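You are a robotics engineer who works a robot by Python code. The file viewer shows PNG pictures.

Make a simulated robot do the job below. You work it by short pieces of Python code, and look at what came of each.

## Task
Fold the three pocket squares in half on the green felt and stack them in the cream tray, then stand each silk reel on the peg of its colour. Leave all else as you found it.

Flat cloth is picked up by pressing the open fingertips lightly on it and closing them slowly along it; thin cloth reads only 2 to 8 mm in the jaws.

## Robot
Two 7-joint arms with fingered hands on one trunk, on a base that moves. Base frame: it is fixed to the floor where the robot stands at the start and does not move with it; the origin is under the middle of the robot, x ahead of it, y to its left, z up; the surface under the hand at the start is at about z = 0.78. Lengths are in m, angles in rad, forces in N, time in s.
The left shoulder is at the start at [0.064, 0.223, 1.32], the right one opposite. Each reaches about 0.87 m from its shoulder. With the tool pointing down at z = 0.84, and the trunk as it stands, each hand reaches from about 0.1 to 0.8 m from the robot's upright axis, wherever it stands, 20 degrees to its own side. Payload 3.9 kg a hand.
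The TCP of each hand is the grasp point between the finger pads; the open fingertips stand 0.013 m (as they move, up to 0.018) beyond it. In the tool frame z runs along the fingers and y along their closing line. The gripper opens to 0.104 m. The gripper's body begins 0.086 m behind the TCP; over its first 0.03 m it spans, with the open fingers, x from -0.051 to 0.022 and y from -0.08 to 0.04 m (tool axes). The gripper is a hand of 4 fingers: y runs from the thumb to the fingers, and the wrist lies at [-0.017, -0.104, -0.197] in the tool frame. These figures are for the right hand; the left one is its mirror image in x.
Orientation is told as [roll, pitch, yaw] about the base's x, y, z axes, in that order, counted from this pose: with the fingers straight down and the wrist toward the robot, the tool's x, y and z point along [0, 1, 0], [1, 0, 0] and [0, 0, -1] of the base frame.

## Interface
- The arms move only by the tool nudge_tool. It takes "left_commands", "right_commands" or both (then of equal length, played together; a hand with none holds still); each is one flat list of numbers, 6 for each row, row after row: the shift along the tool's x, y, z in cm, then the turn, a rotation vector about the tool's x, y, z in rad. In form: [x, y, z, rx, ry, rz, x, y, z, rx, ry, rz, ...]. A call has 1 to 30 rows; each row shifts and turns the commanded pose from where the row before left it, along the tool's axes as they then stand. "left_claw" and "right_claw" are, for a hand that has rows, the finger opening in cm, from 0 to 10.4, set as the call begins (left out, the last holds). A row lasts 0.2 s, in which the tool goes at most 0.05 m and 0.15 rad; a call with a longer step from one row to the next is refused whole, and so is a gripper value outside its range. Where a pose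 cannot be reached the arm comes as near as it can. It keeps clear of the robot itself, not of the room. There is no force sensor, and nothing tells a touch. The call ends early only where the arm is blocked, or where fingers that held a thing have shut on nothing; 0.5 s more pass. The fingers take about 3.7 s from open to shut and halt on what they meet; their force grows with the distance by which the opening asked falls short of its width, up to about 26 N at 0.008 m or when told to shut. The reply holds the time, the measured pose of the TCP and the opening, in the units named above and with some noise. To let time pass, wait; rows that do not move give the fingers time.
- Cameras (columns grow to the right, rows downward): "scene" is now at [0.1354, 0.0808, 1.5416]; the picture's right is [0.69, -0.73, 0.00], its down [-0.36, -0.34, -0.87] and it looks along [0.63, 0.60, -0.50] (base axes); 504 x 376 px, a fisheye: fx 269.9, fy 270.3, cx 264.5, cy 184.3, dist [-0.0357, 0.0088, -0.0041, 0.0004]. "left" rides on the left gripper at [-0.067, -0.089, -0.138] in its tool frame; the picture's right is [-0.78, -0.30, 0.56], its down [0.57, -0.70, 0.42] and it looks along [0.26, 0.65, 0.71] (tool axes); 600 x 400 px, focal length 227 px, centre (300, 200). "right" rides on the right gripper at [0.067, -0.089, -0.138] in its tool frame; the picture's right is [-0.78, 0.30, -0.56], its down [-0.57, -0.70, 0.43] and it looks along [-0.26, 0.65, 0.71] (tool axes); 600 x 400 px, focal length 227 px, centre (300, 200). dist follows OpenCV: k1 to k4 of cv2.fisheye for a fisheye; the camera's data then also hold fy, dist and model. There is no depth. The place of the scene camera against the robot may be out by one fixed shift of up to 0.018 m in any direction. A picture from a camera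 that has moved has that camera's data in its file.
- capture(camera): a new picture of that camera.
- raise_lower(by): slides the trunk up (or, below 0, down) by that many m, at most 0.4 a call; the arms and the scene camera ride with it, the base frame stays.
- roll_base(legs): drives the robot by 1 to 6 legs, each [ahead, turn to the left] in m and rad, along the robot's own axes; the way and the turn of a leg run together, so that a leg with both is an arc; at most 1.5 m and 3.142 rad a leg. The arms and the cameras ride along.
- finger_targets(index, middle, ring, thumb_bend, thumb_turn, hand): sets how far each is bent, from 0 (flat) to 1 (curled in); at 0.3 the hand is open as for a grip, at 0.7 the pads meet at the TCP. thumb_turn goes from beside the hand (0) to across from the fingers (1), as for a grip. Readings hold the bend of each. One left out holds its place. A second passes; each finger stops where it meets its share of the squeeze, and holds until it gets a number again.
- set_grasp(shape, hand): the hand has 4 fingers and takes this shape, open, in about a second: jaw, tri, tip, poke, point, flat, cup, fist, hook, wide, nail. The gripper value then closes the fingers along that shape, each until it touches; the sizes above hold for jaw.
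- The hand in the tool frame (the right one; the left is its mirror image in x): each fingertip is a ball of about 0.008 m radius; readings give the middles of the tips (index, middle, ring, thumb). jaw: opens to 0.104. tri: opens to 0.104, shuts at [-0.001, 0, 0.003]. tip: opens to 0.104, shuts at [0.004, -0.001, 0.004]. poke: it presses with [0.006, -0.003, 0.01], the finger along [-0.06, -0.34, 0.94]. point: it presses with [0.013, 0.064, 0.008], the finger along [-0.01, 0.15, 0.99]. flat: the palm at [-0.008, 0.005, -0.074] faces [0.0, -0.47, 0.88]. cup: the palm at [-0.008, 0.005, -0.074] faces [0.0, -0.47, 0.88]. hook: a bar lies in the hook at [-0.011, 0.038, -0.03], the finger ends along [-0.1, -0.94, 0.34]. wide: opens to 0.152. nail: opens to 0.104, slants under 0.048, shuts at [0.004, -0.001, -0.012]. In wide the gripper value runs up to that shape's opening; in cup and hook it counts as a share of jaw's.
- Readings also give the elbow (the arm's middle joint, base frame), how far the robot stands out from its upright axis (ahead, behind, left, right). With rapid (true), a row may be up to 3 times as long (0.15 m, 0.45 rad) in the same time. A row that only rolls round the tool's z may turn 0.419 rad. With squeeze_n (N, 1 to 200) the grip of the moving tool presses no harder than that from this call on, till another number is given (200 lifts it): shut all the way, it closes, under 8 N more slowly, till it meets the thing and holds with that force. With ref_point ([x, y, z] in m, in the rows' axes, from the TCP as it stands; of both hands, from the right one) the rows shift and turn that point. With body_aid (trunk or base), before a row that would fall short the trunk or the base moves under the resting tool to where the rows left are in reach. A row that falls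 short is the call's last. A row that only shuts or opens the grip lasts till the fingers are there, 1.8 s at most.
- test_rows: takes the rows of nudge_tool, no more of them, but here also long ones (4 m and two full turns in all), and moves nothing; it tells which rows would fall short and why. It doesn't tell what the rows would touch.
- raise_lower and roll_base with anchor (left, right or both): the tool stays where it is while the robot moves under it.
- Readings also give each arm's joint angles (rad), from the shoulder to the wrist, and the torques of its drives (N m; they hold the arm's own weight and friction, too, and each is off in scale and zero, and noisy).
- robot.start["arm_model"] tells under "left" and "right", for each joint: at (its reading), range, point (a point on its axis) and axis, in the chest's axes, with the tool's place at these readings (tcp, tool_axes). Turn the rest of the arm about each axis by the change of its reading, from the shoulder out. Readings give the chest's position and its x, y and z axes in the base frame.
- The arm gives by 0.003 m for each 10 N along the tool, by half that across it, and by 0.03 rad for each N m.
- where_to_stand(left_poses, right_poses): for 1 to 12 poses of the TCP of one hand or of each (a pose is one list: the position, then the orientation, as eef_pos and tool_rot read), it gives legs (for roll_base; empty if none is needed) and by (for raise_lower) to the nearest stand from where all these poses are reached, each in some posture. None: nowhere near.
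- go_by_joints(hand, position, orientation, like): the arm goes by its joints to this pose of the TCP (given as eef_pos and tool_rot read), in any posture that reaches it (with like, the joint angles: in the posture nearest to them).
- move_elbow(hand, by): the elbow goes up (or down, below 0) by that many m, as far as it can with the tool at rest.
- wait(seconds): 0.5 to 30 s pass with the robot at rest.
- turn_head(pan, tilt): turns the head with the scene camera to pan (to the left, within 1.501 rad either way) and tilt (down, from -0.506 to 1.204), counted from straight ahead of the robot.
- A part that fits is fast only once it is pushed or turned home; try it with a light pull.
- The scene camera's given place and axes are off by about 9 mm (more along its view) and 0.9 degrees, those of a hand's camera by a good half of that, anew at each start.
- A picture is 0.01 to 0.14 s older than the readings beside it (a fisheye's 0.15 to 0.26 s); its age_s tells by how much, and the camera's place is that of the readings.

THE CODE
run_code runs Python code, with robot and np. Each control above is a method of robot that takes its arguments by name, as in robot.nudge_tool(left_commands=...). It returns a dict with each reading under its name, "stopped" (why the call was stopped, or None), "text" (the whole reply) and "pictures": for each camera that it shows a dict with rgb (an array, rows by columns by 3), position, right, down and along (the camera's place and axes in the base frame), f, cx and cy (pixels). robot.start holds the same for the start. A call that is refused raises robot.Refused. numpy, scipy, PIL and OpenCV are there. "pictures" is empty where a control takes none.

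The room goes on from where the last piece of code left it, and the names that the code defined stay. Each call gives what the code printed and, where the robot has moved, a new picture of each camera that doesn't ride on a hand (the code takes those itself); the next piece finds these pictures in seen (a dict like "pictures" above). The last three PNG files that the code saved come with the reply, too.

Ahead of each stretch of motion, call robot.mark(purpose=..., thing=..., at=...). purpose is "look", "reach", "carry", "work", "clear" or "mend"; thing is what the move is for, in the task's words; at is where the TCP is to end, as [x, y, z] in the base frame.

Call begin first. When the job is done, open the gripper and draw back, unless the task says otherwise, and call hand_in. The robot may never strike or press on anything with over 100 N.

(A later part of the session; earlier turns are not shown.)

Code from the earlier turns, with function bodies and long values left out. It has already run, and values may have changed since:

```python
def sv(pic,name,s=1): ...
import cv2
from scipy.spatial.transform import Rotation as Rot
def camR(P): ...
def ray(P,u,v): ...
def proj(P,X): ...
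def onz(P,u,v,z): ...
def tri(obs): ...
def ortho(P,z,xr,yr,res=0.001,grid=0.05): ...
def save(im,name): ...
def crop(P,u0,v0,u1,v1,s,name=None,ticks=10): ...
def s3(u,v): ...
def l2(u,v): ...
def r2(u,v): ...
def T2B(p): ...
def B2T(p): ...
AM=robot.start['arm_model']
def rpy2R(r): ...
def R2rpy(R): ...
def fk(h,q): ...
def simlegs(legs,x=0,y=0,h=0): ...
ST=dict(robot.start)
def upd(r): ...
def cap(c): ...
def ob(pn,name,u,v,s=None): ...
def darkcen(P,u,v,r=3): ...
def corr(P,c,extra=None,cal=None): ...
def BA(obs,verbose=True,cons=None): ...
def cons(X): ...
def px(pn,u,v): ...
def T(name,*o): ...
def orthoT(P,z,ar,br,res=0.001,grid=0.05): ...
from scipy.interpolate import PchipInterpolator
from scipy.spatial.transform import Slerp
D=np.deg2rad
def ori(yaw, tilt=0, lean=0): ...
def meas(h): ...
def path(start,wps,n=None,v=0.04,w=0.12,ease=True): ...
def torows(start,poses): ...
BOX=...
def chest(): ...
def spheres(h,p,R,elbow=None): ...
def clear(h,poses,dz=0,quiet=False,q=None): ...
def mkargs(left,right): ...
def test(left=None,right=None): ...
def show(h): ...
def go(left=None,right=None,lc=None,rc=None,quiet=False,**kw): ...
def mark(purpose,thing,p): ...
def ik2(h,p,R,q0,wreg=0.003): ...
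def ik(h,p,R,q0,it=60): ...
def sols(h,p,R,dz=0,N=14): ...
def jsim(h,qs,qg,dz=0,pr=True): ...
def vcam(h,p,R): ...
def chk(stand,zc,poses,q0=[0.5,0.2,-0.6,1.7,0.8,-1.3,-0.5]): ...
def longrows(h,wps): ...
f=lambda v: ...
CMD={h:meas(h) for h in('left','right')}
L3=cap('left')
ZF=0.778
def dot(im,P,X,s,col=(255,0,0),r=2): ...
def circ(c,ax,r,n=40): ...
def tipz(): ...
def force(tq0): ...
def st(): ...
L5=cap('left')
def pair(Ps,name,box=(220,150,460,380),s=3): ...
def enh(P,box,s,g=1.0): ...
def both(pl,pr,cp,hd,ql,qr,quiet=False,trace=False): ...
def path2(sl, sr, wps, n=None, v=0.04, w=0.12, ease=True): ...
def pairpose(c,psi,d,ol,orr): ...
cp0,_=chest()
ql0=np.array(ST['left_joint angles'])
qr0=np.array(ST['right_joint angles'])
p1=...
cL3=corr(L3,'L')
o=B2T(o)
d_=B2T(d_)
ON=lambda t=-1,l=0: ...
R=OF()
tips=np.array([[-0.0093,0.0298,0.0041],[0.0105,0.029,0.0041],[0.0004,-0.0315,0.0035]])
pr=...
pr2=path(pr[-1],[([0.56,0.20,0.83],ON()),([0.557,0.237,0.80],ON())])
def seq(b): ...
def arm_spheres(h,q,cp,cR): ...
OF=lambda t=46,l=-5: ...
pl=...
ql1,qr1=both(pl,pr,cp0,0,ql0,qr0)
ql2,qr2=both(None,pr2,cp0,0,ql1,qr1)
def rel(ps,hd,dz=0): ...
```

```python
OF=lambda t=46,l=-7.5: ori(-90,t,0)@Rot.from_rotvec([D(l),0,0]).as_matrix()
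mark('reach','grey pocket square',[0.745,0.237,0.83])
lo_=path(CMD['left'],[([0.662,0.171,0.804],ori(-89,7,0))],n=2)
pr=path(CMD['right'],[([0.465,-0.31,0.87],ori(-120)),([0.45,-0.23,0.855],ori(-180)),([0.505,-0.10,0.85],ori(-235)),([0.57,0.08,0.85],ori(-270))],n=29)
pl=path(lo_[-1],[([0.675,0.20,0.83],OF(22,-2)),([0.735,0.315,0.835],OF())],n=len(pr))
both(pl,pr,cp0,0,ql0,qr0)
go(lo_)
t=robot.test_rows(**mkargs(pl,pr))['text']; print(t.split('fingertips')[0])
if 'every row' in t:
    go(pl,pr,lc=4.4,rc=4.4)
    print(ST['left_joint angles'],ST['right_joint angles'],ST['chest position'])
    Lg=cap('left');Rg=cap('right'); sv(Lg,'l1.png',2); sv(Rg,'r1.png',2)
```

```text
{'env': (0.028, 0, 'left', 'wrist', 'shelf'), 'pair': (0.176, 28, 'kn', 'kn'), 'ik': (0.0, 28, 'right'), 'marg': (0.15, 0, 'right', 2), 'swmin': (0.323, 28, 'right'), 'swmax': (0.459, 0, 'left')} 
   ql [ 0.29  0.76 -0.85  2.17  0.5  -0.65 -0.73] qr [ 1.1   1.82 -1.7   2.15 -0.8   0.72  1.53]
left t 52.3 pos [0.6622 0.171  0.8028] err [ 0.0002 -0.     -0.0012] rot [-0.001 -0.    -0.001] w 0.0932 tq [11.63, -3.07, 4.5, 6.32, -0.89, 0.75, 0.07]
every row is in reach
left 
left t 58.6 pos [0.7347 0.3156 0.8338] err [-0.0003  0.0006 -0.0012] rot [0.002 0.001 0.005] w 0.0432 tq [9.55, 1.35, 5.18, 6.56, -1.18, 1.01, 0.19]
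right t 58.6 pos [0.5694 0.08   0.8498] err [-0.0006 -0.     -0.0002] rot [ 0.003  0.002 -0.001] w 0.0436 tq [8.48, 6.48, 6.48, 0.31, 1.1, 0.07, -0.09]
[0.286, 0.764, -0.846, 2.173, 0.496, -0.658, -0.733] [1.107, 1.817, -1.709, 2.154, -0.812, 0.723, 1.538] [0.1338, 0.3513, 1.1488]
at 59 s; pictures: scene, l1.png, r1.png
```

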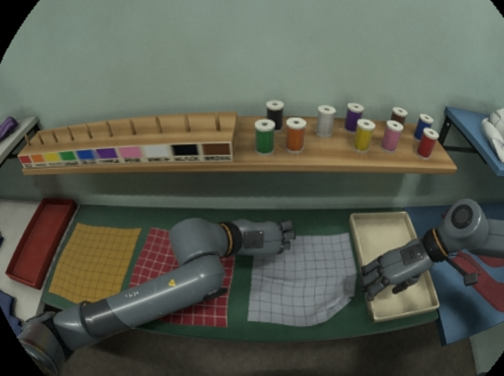

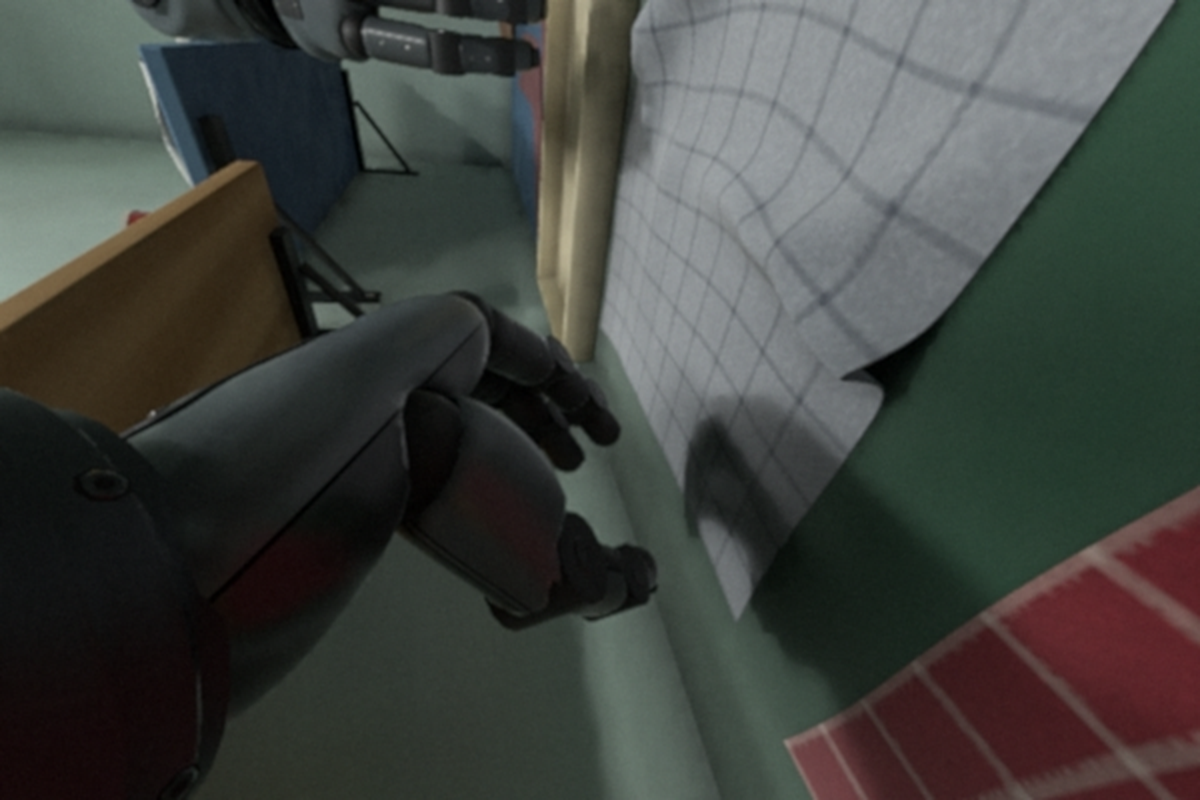

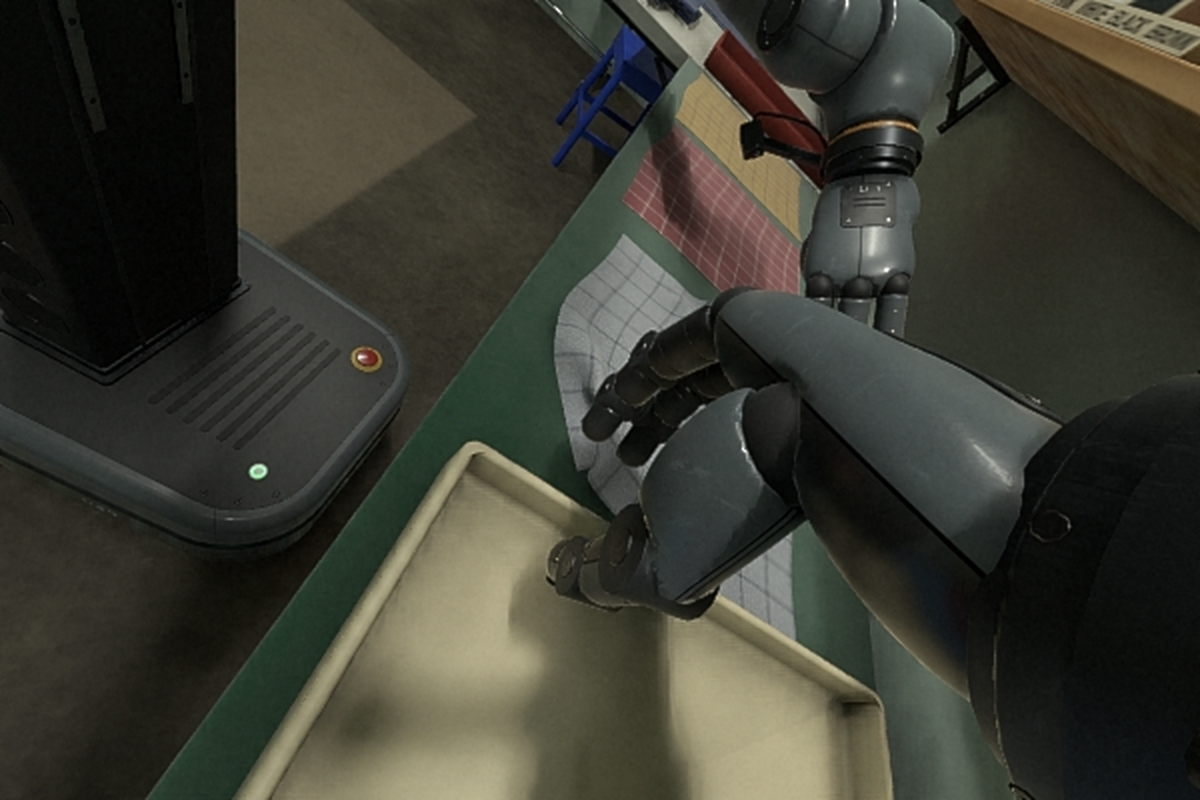

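```python
Sg=cap('scene'); 
save(orthoT(corr(Sg,'S'),ZF,(0.48,0.85),(0.05,0.68),0.0005,0.05),'o.png')
r=upd(robot.roll_base(legs=[[0.0,-0.157]]))
CMD={h:meas(h) for h in('left','right')}
cp,cR=chest(); print(cp,np.degrees(np.arctan2(cR[1,0],cR[0,0])),CMD['left'][0],CMD['right'][0])
Sh=cap('scene'); Rh=cap('right'); Lh=cap('left')
save(np.hstack([orthoT(corr(P,c),ZF,(0.48,0.85),(0.07,0.42),0.0005,0.05) for P,c in((Sh,'S'),(Rh,'R'))]),'o2.png')
print(ST['left_fingertips'],ST['right_fingertips'])
```

```text
[0.2179 0.3062 1.1487] -9.072581208873553 [0.7295 0.234  0.8339] [0.5292 0.0275 0.8504]
[[-0.0086, 0.0294, 0.0046], [0.0114, 0.031, 0.0039], [0.0314, 0.03, 0.0], [-0.0002, -0.0296, 0.0028]] [[0.0092, 0.0286, 0.0041], [-0.0117, 0.0305, 0.0042], [-0.0326, 0.0299, 0.001], [0.0001, -0.0315, 0.0029]]
at 60 s; pictures: scene, o.png, o2.png
```

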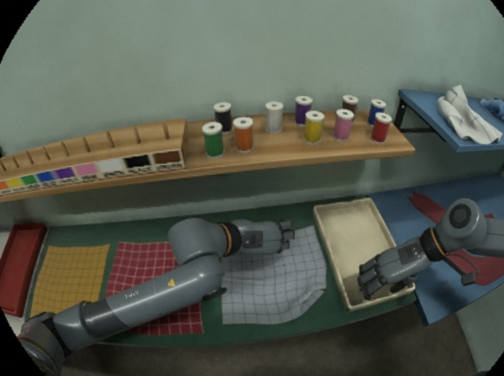

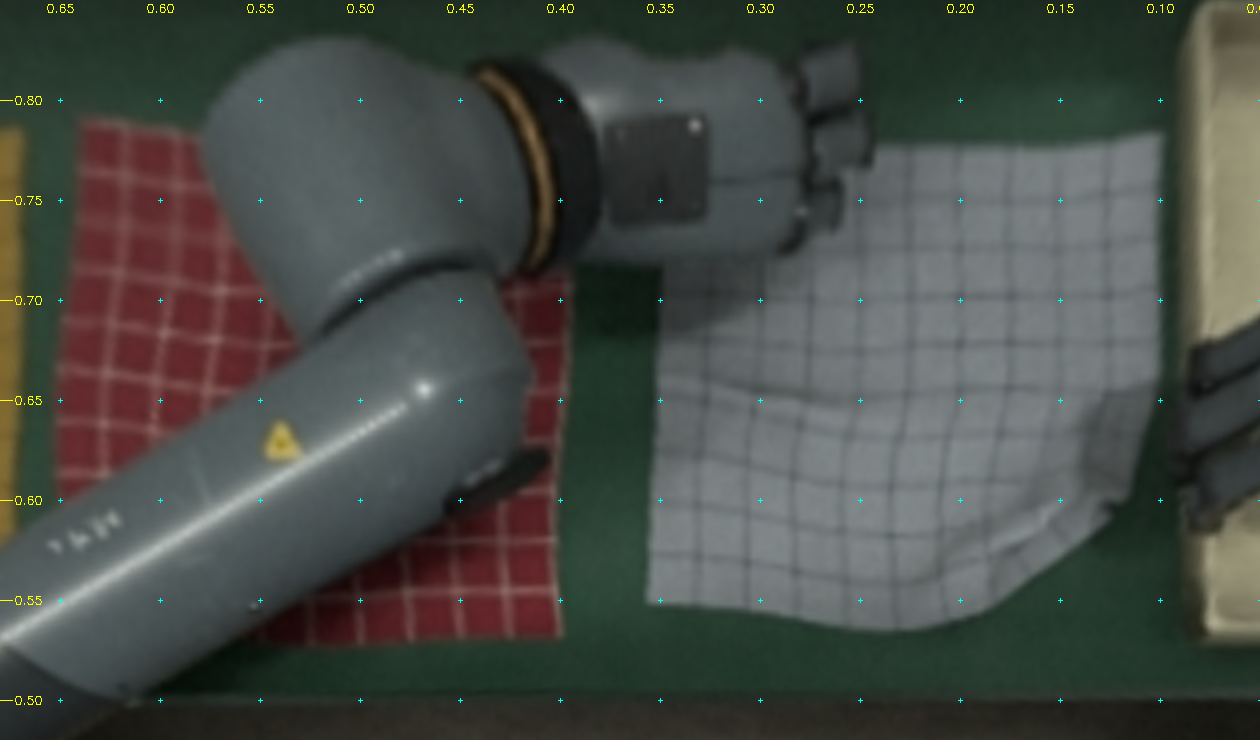

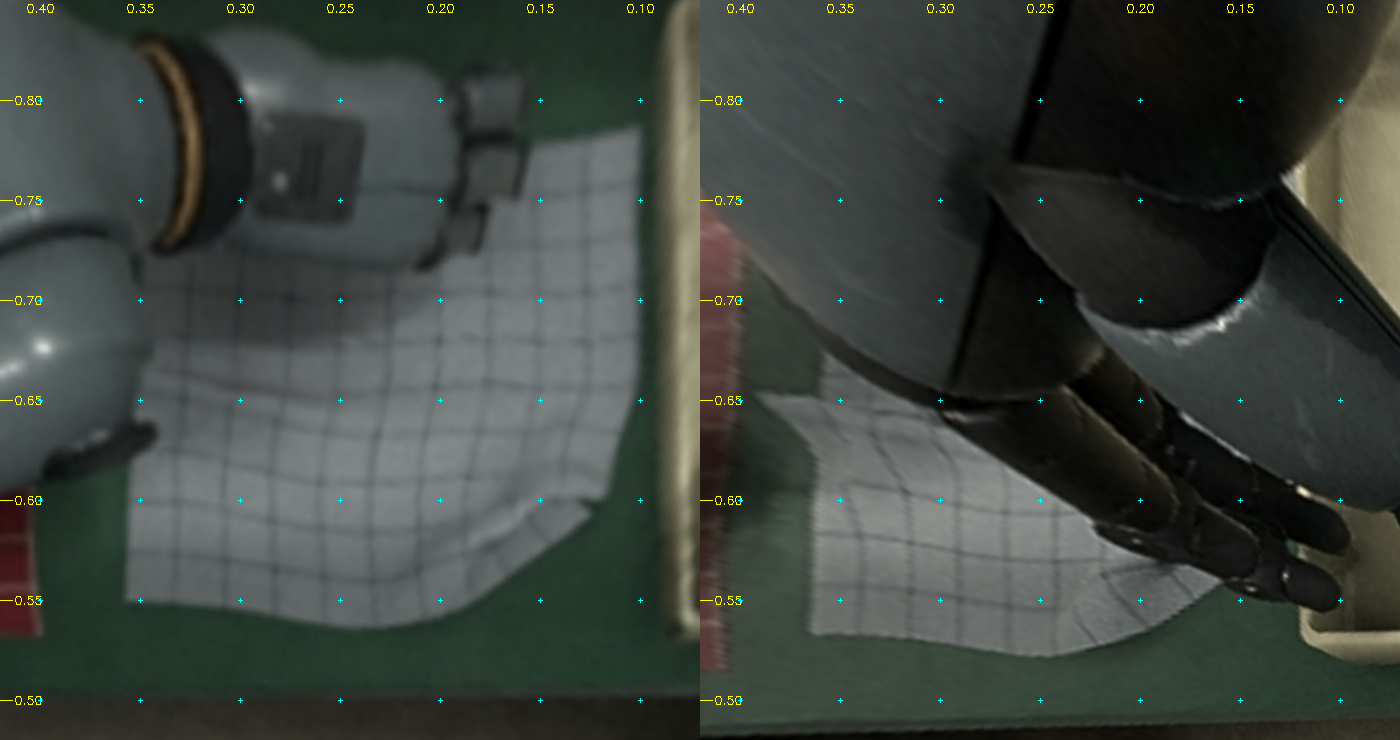

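```python
def cap(c):
    P=robot.capture(camera=c)['pictures'][c]
    if c!='scene': P['pose']=meas(c); P['tips']=np.array(ST[c+'_fingertips'])
    return P
Rh=cap('right'); Lh=cap('left')
def tipview(P,c,box,s=8,g=0.6):
    im=crop(P,*box,s,None,0); im=(255*(im/255.)**g).astype(np.uint8).copy()
    p,R=P['pose']
    for Q,col in((P,(0,255,0)),(corr(P,c),(255,0,0))):
        for t in P['tips'][[0,1,3]]:
            X=T2B(p+R@t); uv=proj(Q,X); dd=X-Q['position']; r=Q['f']*0.008/(dd@Q['along'])
            cv2.circle(im,(int((uv[0]-box[0]+.5)*s),int((uv[1]-box[1]+.5)*s)),int(r*s),col,1)
    return im
save(np.hstack([tipview(Lh,'L',(260,180,350,320)),tipview(Rh,'R',(250,180,340,320))]),'c.png')
```

```text
at 60 s; pictures: c.png
```

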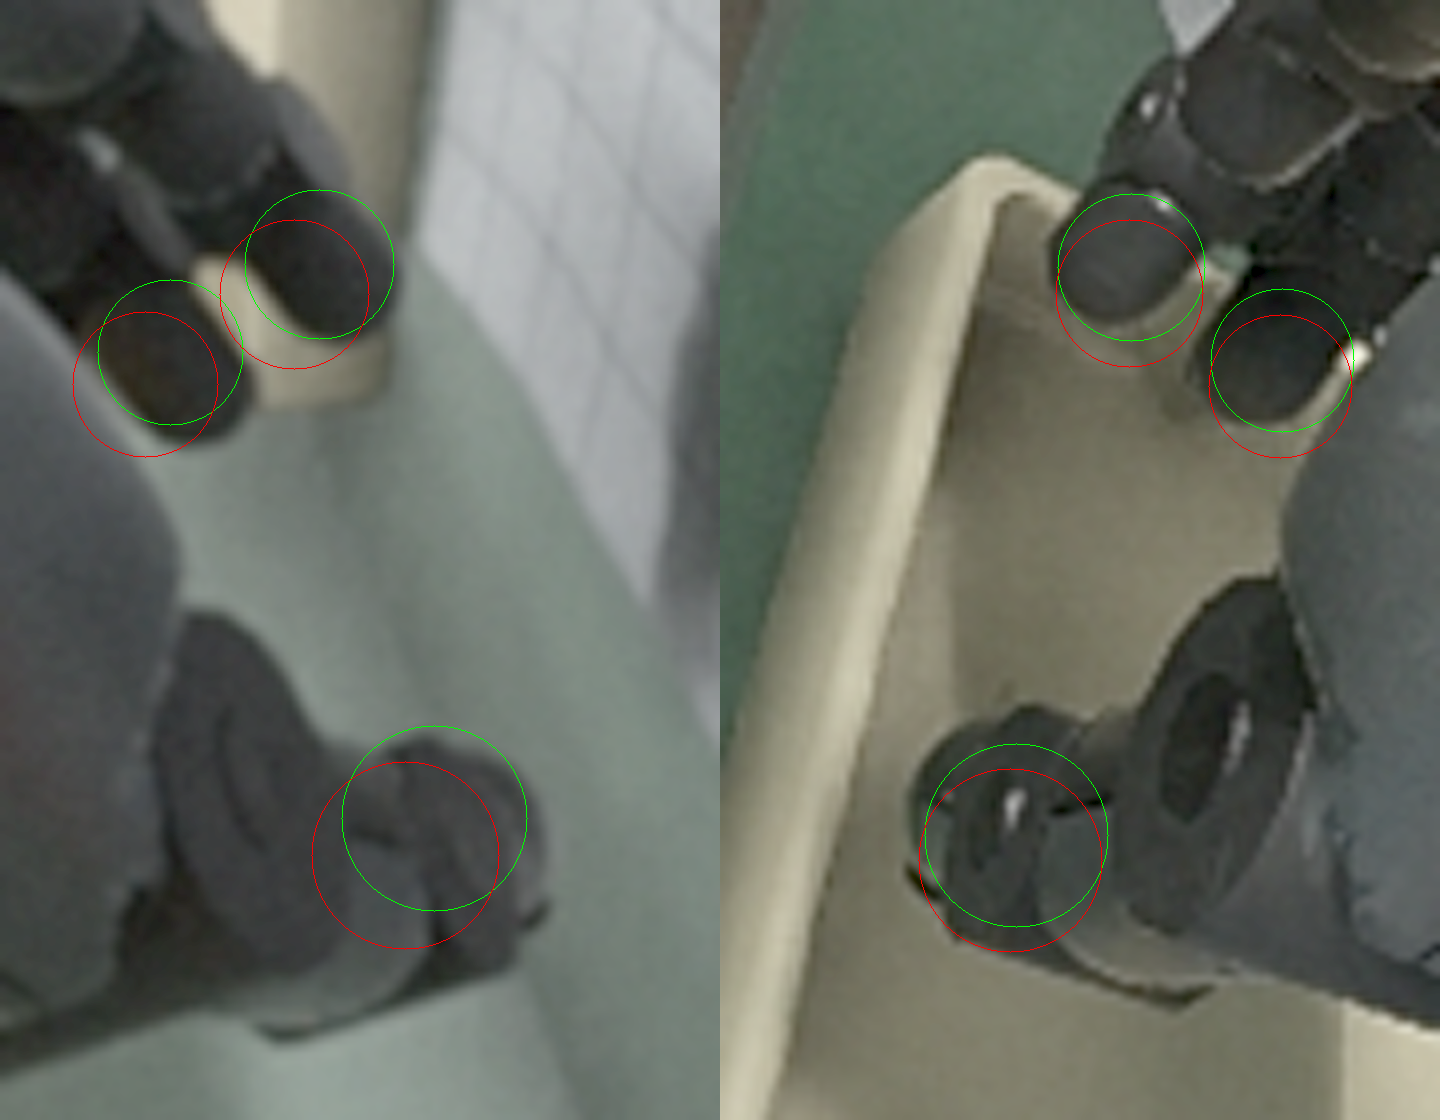

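```python
def tipsT(h):
    p,R=meas(h); return p+np.array(ST[h+'_fingertips'])@R.T
def st2():
    for h in('left','right'): print('  ',h,'tips',np.array(ST[h+'_fingertips'])[[0,1,3]].round(4).tolist(),'z',tipsT(h)[:,2],ST[h+'_bend'])
def frc(h,tq0):
    cp,cR=chest(); p,R,P,A=fk(h,ST[h+'_joint angles']); J=np.cross(A,p-P)
    return cR@np.linalg.lstsq(J,-(np.array(ST[h+'_joint torques'])-tq0),rcond=None)[0]
def chk2(a,b,**k):
    cp,cR=chest(); return both(a,b,cp,np.arctan2(cR[1,0],cR[0,0]),ST['left_joint angles'],ST['right_joint angles'],**k)
for l in(-7.5,-8.5,-9.5): print(l,(np.array(ST['left_fingertips'])@OF(46,l).T)[[0,3]].round(4).tolist())
print((np.array(ST['right_fingertips'])@ON().T).round(4).tolist())
OFp=OF(46,-9); ONp=ON(0,0)
mark('reach','grey pocket square',[0.757,0.228,0.79])
a,b=path2(CMD['left'],CMD['right'],[(([0.745,0.23,0.825],OFp),([0.55,0.15,0.84],ONp)),(([0.755,0.228,0.803],OFp),([0.558,0.232,0.803],ONp))])
chk2(a,b); go(a,b); st2()
Li=cap('left');Ri=cap('right'); sv(Li,'l1.png',2); sv(Ri,'r1.png',2)
def tiportho(P,z,ar,br,res=0.0003):
    im=orthoT(P,z,ar,br,res,0.025); p,R=P['pose']
    for t in P['tips'][[0,1,3]]:
        X=p+R@t; cv2.circle(im,(int((br[1]-X[1])/res),int((ar[1]-X[0])/res)),6,(255,0,0),2)
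    return im
save(np.hstack([tiportho(Li,ZF+.001,(0.65,0.81),(0.10,0.30)),tiportho(Ri,ZF+.001,(0.49,0.65),(0.17,0.37))]),'o.png')
```

```text
-7.5 [[-0.0055, -0.0297, -0.0067], [0.0046, 0.029, -0.0048]]
-8.5 [[-0.0058, -0.0298, -0.0063], [0.005, 0.0289, -0.0051]]
-9.5 [[-0.0062, -0.0298, -0.006], [0.0054, 0.0287, -0.0055]]
[[-0.0093, 0.0286, -0.0039], [0.0116, 0.0305, -0.0044], [0.0326, 0.0299, -0.0016], [-0.0002, -0.0315, -0.0029]]
{'env': (0.062, 0, 'left', 'wrist', 'shelf'), 'pair': (0.037, 7, 'housing', 'kn'), 'ik': (0.0, 7, 'right'), 'marg': (0.35, 0, 'left', 4), 'swmin': (0.316, 1, 'right'), 'swmax': (0.406, 7, 'left')} 
   ql [ 0.23  0.6  -0.83  2.02  0.29 -0.64 -0.65] qr [ 1.31  1.09 -1.78  2.01 -1.21  0.5   2.19]
left t 62.2 pos [0.7554 0.2275 0.8026] err [ 0.0004 -0.0005 -0.0004] rot [-0.001  0.004  0.002] w 0.0432 tq [10.05, -0.42, 3.54, 6.8, -1.03, 1.02, 0.09]
right t 62.2 pos [0.5576 0.2319 0.8028] err [-0.0004 -0.0001 -0.0002] rot [-0.003 -0.     0.004] w 0.0436 tq [13.11, 4.27, 7.52, 1.41, 1.02, -0.39, -0.11]
   left tips [[-0.0086, 0.0294, 0.0046], [0.0114, 0.031, 0.0039], [-0.0002, -0.0296, 0.0028]] z [0.7964 0.8115 0.8285 0.7974] [0.53, 0.53, 0.53, 0.53, 1.0]
   right tips [[0.0092, 0.0286, 0.0041], [-0.0117, 0.0305, 0.0042], [0.0001, -0.0315, 0.0029]] z [0.7988 0.7987 0.8019 0.7998] [0.53, 0.53, 0.53, 0.53, 1.0]
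at 62 s; pictures: scene, l1.png, r1.png, o.png
```

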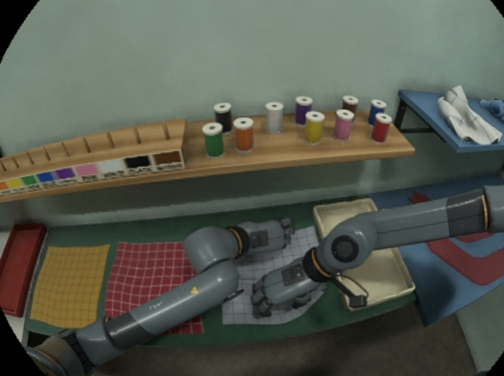

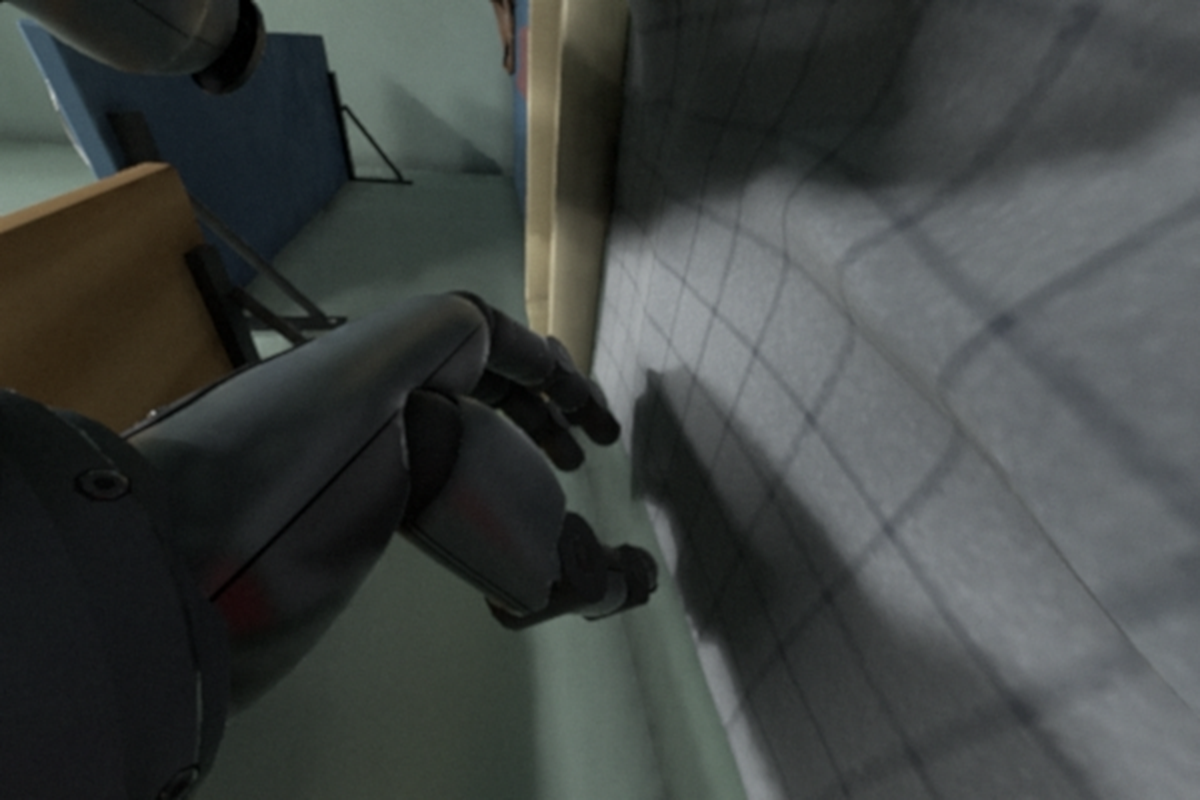

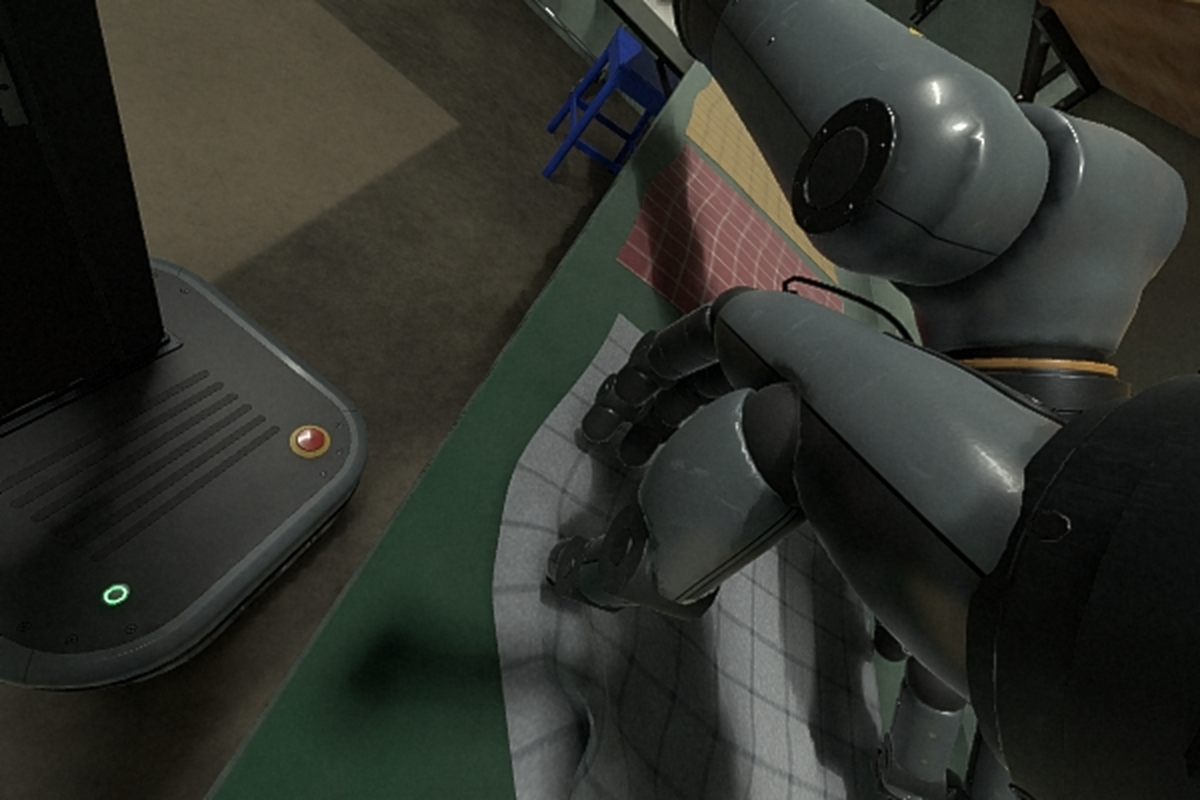

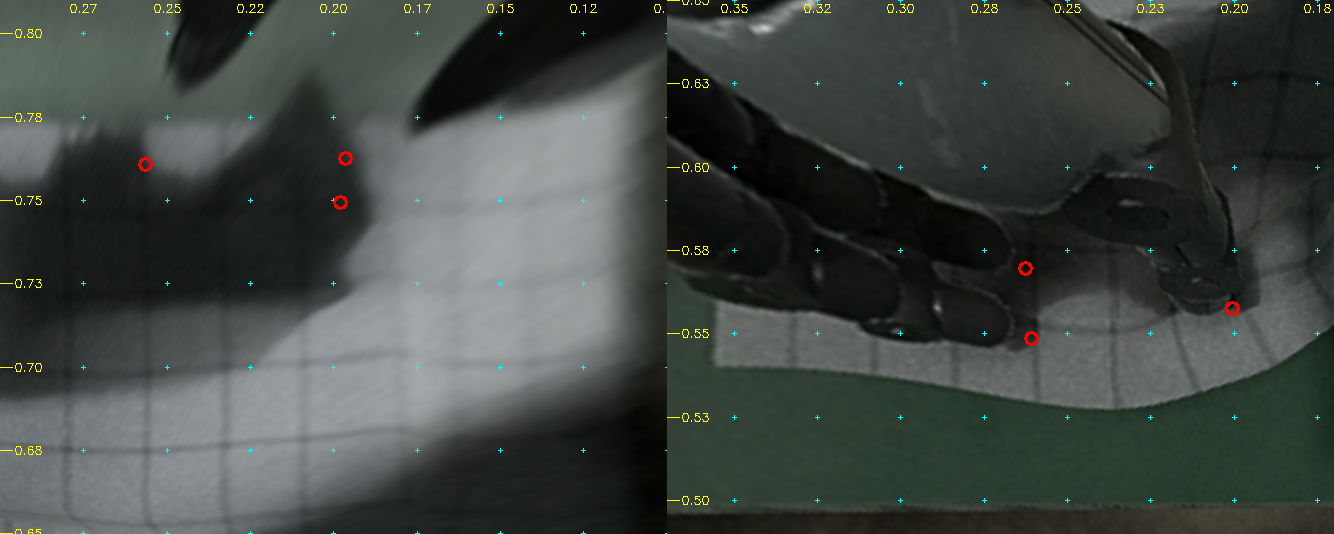

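```python
PLp=np.array([0.755,0.229,0.797]); PRp=np.array([0.553,0.236,0.797])
go([(PLp.copy(),OFp)]*2,[(PRp.copy(),ONp)]*2); st2()
TQ={h:np.array(ST[h+'_joint torques']) for h in CMD}
def zerr(h): return meas(h)[0][2]-CMD[h][0][2]
def touch(hands,step=0.0015,thr=0.0008,maxn=8):
    done={h:False for h in hands}
    for i in range(maxn):
        mv={h:[(CMD[h][0]-[0,0,step],CMD[h][1])] for h in hands if not done[h]}
        if not mv: break
        go(mv.get('left'),mv.get('right'),quiet=True)
        for h in mv:
            F=frc(h,TQ[h]); print(h,'cmd %.4f meas %.4f err %.4f'%(CMD[h][0][2],meas(h)[0][2],zerr(h)),'F',F.round(1),'tipz',tipsT(h)[[0,1,3],2])
            if zerr(h)>thr or F[2]>2.5: done[h]=True
touch(['left','right']); st2()
Li=cap('left');Ri=cap('right'); pair([Li,Ri],'c.png',(200,150,400,350),4)
```

```text
left t 62.9 pos [0.7554 0.228  0.7975] err [ 0.0004 -0.001   0.0005] rot [-0.003  0.004  0.002] w 0.0432 tq [9.85, 0.48, 4.37, 6.9, -1.07, 0.88, 0.15]
right t 62.9 pos [0.5522 0.2355 0.7969] err [-0.0008 -0.0005 -0.0001] rot [-0.005 -0.     0.004] w 0.0436 tq [14.01, 3.57, 6.96, 1.45, 0.95, -0.37, -0.03]
   left tips [[-0.0086, 0.0294, 0.0046], [0.0114, 0.031, 0.0039], [-0.0002, -0.0296, 0.0028]] z [0.7914 0.8065 0.8235 0.7922] [0.53, 0.53, 0.53, 0.53, 1.0]
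   right tips [[0.0092, 0.0286, 0.0041], [-0.0117, 0.0305, 0.0042], [0.0001, -0.0315, 0.0029]] z [0.7929 0.7929 0.796  0.7938] [0.53, 0.53, 0.53, 0.53, 1.0]
left cmd 0.7955 meas 0.7957 err 0.0002 F [0.6 0.3 0.1] tipz [0.7896 0.8047 0.7904]
right cmd 0.7955 meas 0.7958 err 0.0003 F [ 0.  -0.1  0.3] tipz [0.7918 0.7918 0.7927]
left cmd 0.7940 meas 0.7939 err -0.0001 F [-1.   2.3  0.7] tipz [0.7878 0.8029 0.7886]
right cmd 0.7940 meas 0.7943 err 0.0003 F [-0.2 -0.2  0.6] tipz [0.7903 0.7903 0.7912]
left cmd 0.7925 meas 0.7935 err 0.0010 F [1.4 0.5 1.6] tipz [0.7873 0.8024 0.7883]
right cmd 0.7925 meas 0.7939 err 0.0014 F [-0.7 -1.2  5.5] tipz [0.7899 0.7898 0.7909]
   left tips [[-0.0086, 0.0294, 0.0046], [0.0114, 0.031, 0.0039], [-0.0002, -0.0296, 0.0028]] z [0.7873 0.8024 0.8195 0.7883] [0.53, 0.53, 0.53, 0.53, 1.0]
   right tips [[0.0092, 0.0286, 0.0041], [-0.0117, 0.0305, 0.0042], [0.0001, -0.0315, 0.0029]] z [0.7899 0.7898 0.793  0.7909] [0.53, 0.53, 0.53, 0.53, 1.0]
at 65 s; pictures: scene, c.png
```

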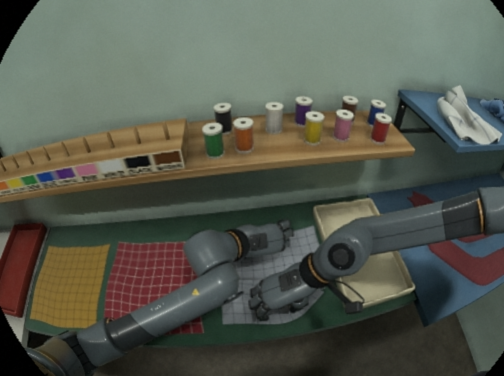

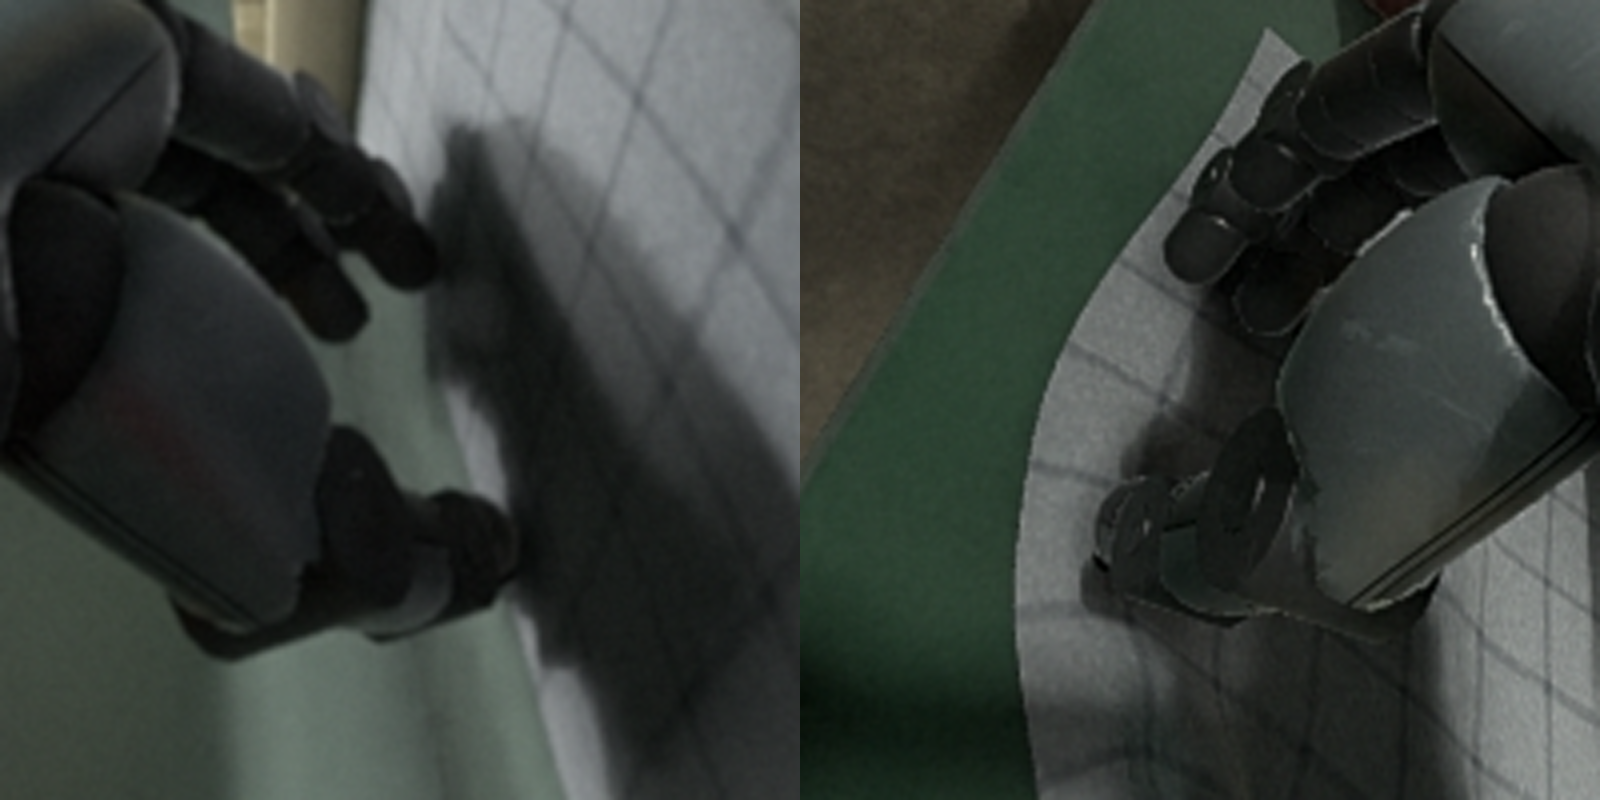

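```python
mark('work','grey pocket square',[0.755,0.229,0.79])
a=[(CMD['left'][0]-[0,0,z],OFp) for z in np.interp(range(9),[0,1,8],[0.0007,0.001,0.0025])]
b=[(CMD['right'][0]-[0,0,z],ONp) for z in np.linspace(0,0.0012,9)]
r=go(a,b,lc=0,rc=0); st2()
for h in CMD: print(h,frc(h,TQ[h]))
Lj=cap('left');Rj=cap('right'); pair([Lj,Rj],'c.png',(200,150,400,350),4); sv(Lj,'l1.png',2); sv(Rj,'r1.png',2)
```

```text
STOPPED stopped in row 1 (right hand): the held thing left the tool; the commanded pose is now the measured one
time: 68.4
left_eef_pos: [0.6723, 0.4101, 0.7945]
left_tool_rot: [0.817, -0.115, -1.433]
left_grip_width: 0.0
left_shape: jaw
left_bend: [0.7, 0.71, 0.71, 0.71, 1.0]
left_fingertips: [[-0.0072, 0.0055, 0.0038], [0.0108, 0.0044, 0.0037], [0.0297, 0.0041, 0.0007], [-0.0002, -0.0061, 0.0011]]
left_joint angles: [0.215, 0.593, -0.836, 1.998, 0.279, -0.604, -0.656]
left_joint torques: [9.72, 0.3, 3.57, 6.77, -1.05, 0.62, 0.09]
left_elbow: [0.2519, 0.7272, 0.9082]
right_eef_pos: [0.4751, 0.3663, 0.7948]
right_tool_rot: [0.0, 0.0, 1.831]
right_grip_width: 0.0
right_shape: jaw
right_bend: [0.67, 0.72, 0.72, 0.7, 1.0]
right_fingertips: [[0.0064, 0.0057, 0.0052], [-0.0113, 0.0001, 0.0036], [-0.0286, 0.0007, -0.0001], [0.0006, -0.0051, 0.0044]]
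right_joint angles: [1.297, 1.075, -1.796, 2.007, -1.229, 0.485, 2.201]
right_joint torques: [13.54, 3.45, 6.76, 1.23, 0.69, -0.42, -0.11]
right_elbow: [0.4778, -0.03, 1.153]
left joints allow a turn about the tool's z of: [1.92, -0.524]
right joints allow a turn about the tool's z of: [0.175, -1.745]
trunk travel left (down, up): [-0.603, 0.337]
robot x, y, heading: [0.1341, 0.354, 0.097]
stands out: [0.57, 0.24, 0.44, 0.49]
chest position: [0.1332, 0.3509, 1.1498]
chest axes: [[0.9954, 0.0959, 0.0002], [-0.0959, 0.9954, 0.0001], [-0.0002, -0.0001, 1.0]]
head pan, tilt: [0.002, 0.749]
stopped in row 1 (right hand): the held thing left the tool; the commanded pose is now the measured one
left t 68.4 pos [0.754  0.2273 0.7945] err [0. 0. 0.] rot [0. 0. 0.] w 0.0 tq [9.72, 0.3, 3.57, 6.77, -1.05, 0.62, 0.09]
time: 68.4
left_eef_pos: [0.6723, 0.4101, 0.7945]
left_tool_rot: [0.817, -0.115, -1.433]
left_grip_width: 0.0
left_shape: jaw
left_bend: [0.7, 0.71, 0.71, 0.71, 1.0]
left_fingertips: [[-0.0072, 0.0055, 0.0038], [0.0108, 0.0044, 0.0037], [0.0297, 0.0041, 0.0007], [-0.0002, -0.0061, 0.0011]]
left_joint angles: [0.215, 0.593, -0.836, 1.998, 0.279, -0.604, -0.656]
left_joint torques: [9.72, 0.3, 3.57, 6.77, -1.05, 0.62, 0.09]
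left_elbow: [0.2519, 0.7272, 0.9082]
right_eef_pos: [0.4751, 0.3663, 0.7948]
right_tool_rot: [0.0, 0.0, 1.831]
right_grip_width: 0.0
right_shape: jaw
right_bend: [0.67, 0.72, 0.72, 0.7, 1.0]
right_fingertips: [[0.0064, 0.0057, 0.0052], [-0.0113, 0.0001, 0.0036], [-0.0286, 0.0007, -0.0001], [0.0006, -0.0051, 0.0044]]
right_joint angles: [1.297, 1.075, -1.796, 2.007, -1.229, 0.485, 2.201]
right_joint torques: [13.54, 3.45, 6.76, 1.23, 0.69, -0.42, -0.11]
right_elbow: [0.4778, -0.03, 1.153]
left joints allow a turn about the tool's z of: [1.92, -0.524]
right joints allow a turn about the tool's z of: [0.175, -1.745]
trunk travel left (down, up): [-0.603, 0.337]
robot x, y, heading: [0.1341, 0.354, 0.097]
stands out: [0.57, 0.24, 0.44, 0.49]
chest position: [0.1332, 0.3509, 1.1498]
chest axes: [[0.9954, 0.0959, 0.0002], [-0.0959, 0.9954, 0.0001], [-0.0002, -0.0001, 1.0]]
head pan, tilt: [0.002, 0.749]
stopped in row 1 (right hand): the held thing left the tool; the commanded pose is now the measured one
right t 68.4 pos [0.5521 0.2346 0.7948] err [0. 0. 0.] rot [0. 0. 0.] w 0.0 tq [13.54, 3.45, 6.76, 1.23, 0.69, -0.42, -0.11]
   left tips [[-0.0072, 0.0055, 0.0038], [0.0108, 0.0044, 0.0037], [-0.0002, -0.0061, 0.0011]] z [0.7873 0.8003 0.816  0.7929] [0.7, 0.71, 0.71, 0.71, 1.0]
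   right tips [[0.0064, 0.0057, 0.0052], [-0.0113, 0.0001, 0.0036], [0.0006, -0.0051, 0.0044]] z [0.7896 0.7912 0.7949 0.7904] [0.67, 0.72, 0.72, 0.7, 1.0]
left [0.2021 0.9747 0.9754]
right [-0.3509 -0.611   1.7647]
at 69 s; pictures: scene, c.png, l1.png, r1.png
```

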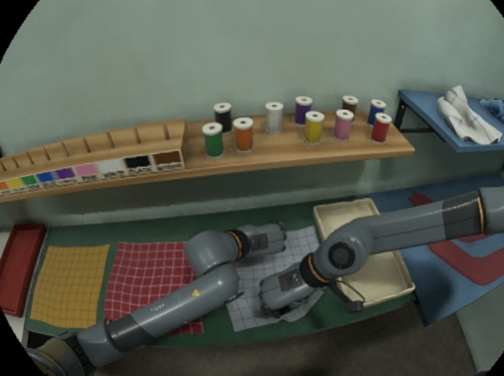

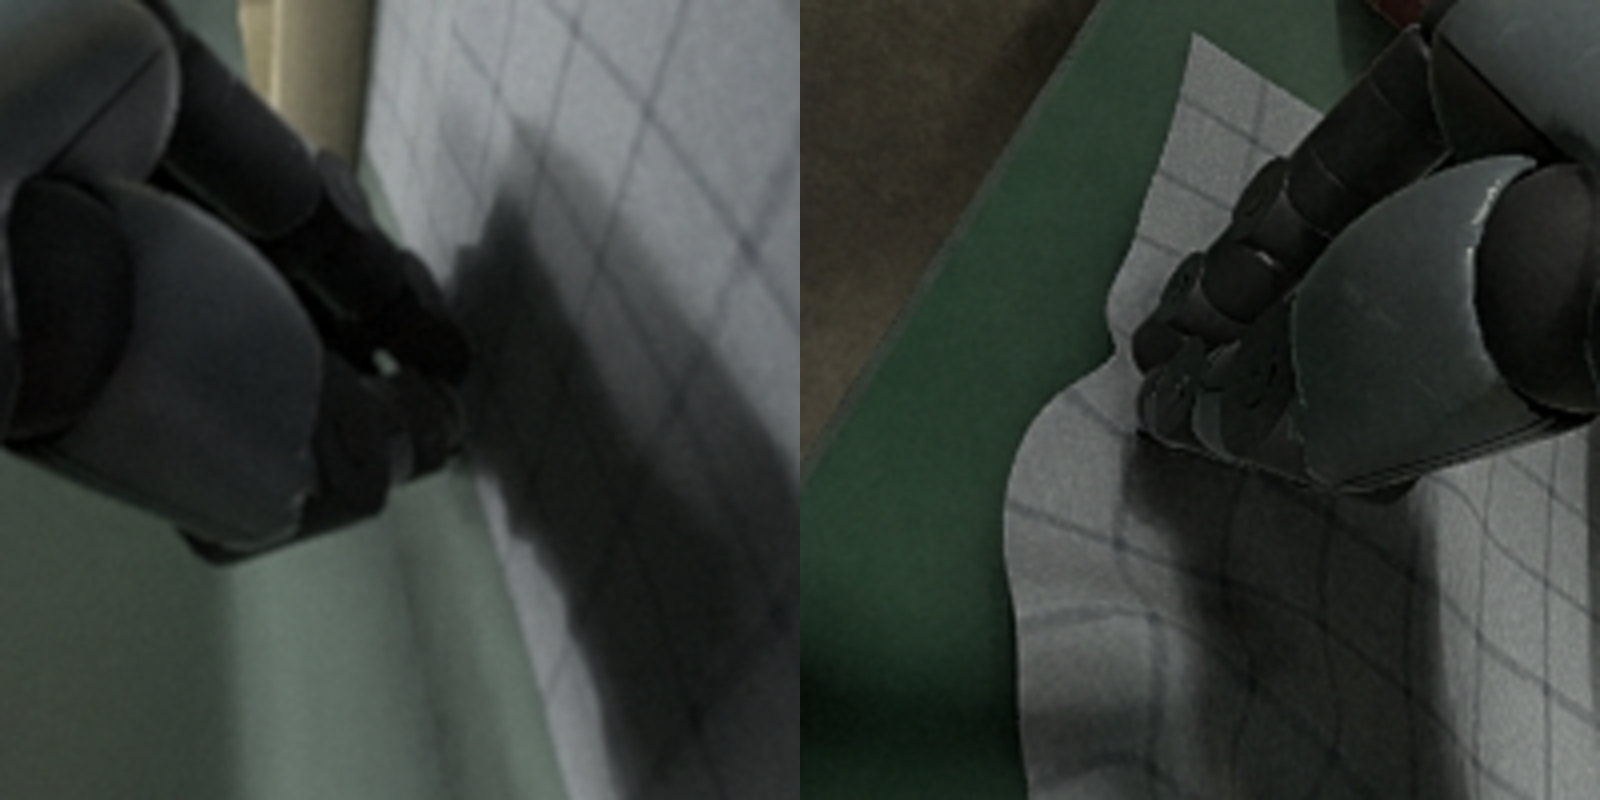

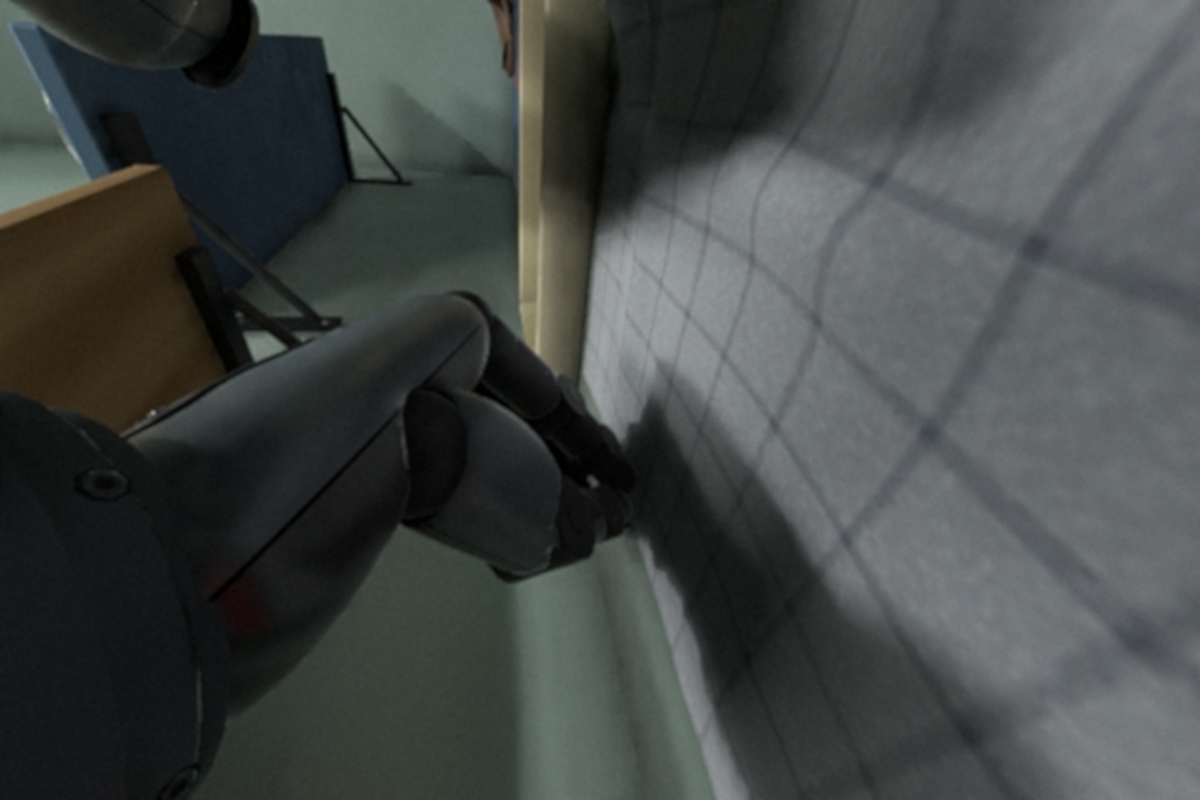

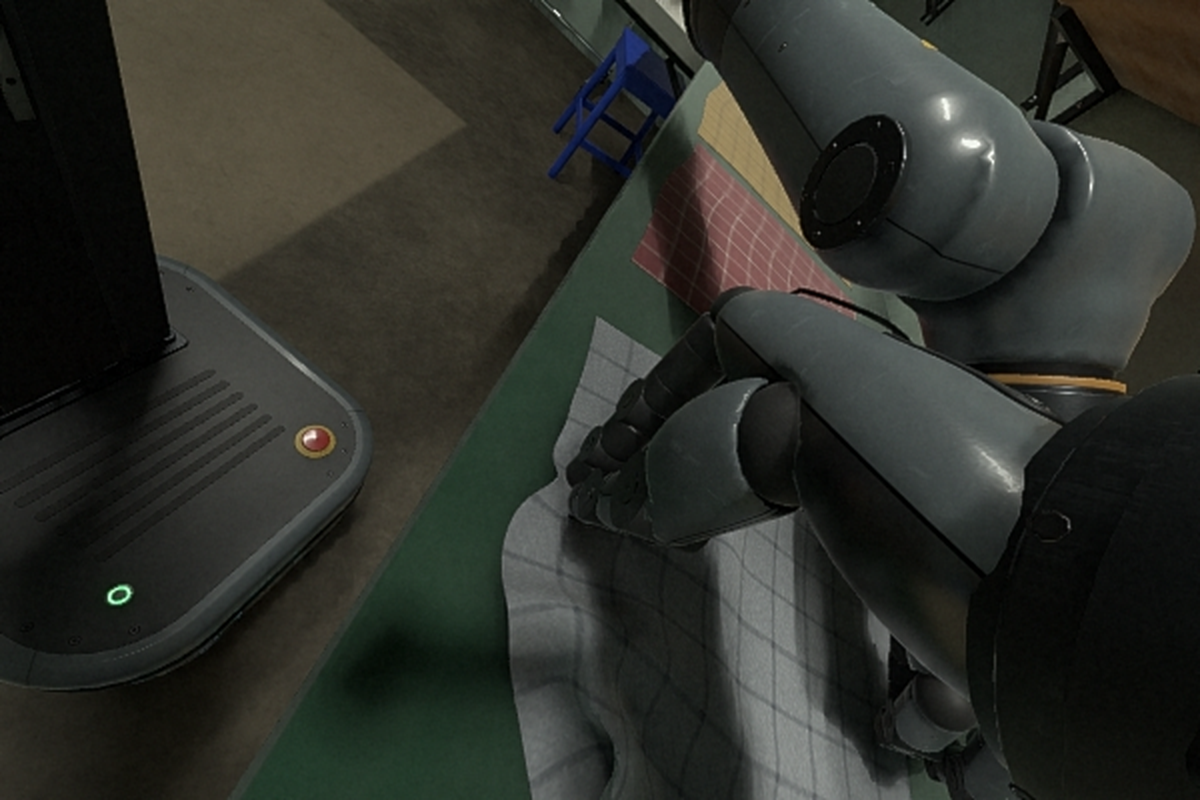

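```python
def go(left=None,right=None,lc=None,rc=None,quiet=False,**kw):
    a=mkargs(left,right)
    if lc is not None: a['left_claw']=lc
    if rc is not None: a['right_claw']=rc
    r=upd(robot.nudge_tool(**a,**kw))
    for h,ps in(('left',left),('right',right)):
        if ps is not None:
            CMD[h]=ps[-1]
            if r.get('stopped'): CMD[h]=meas(h)
            if not quiet: show(h)
    return r
mark('mend','grey pocket square',[0.553,0.23,0.805])
a,b=path2(CMD['left'],CMD['right'],[(([0.755,0.229,0.81],OFp),([0.553,0.234,0.812],ONp))],n=3)
go(a,b); Lk=cap('left');Rk=cap('right'); pair([Lk,Rk],'c.png',(200,150,400,350),4)
```

```text
left t 69.7 pos [0.7559 0.2293 0.8097] err [ 0.0009  0.0003 -0.0003] rot [-0.006 -0.001 -0.001] w 0.0 tq [10.0, 0.93, 4.48, 7.17, -1.1, 0.89, 0.13]
right t 69.7 pos [0.5538 0.2349 0.8114] err [ 0.0008  0.0009 -0.0006] rot [ 0.     0.    -0.003] w 0.0 tq [13.5, 3.55, 7.51, 1.14, 1.03, -0.28, -0.06]
at 70 s; pictures: scene, c.png
```

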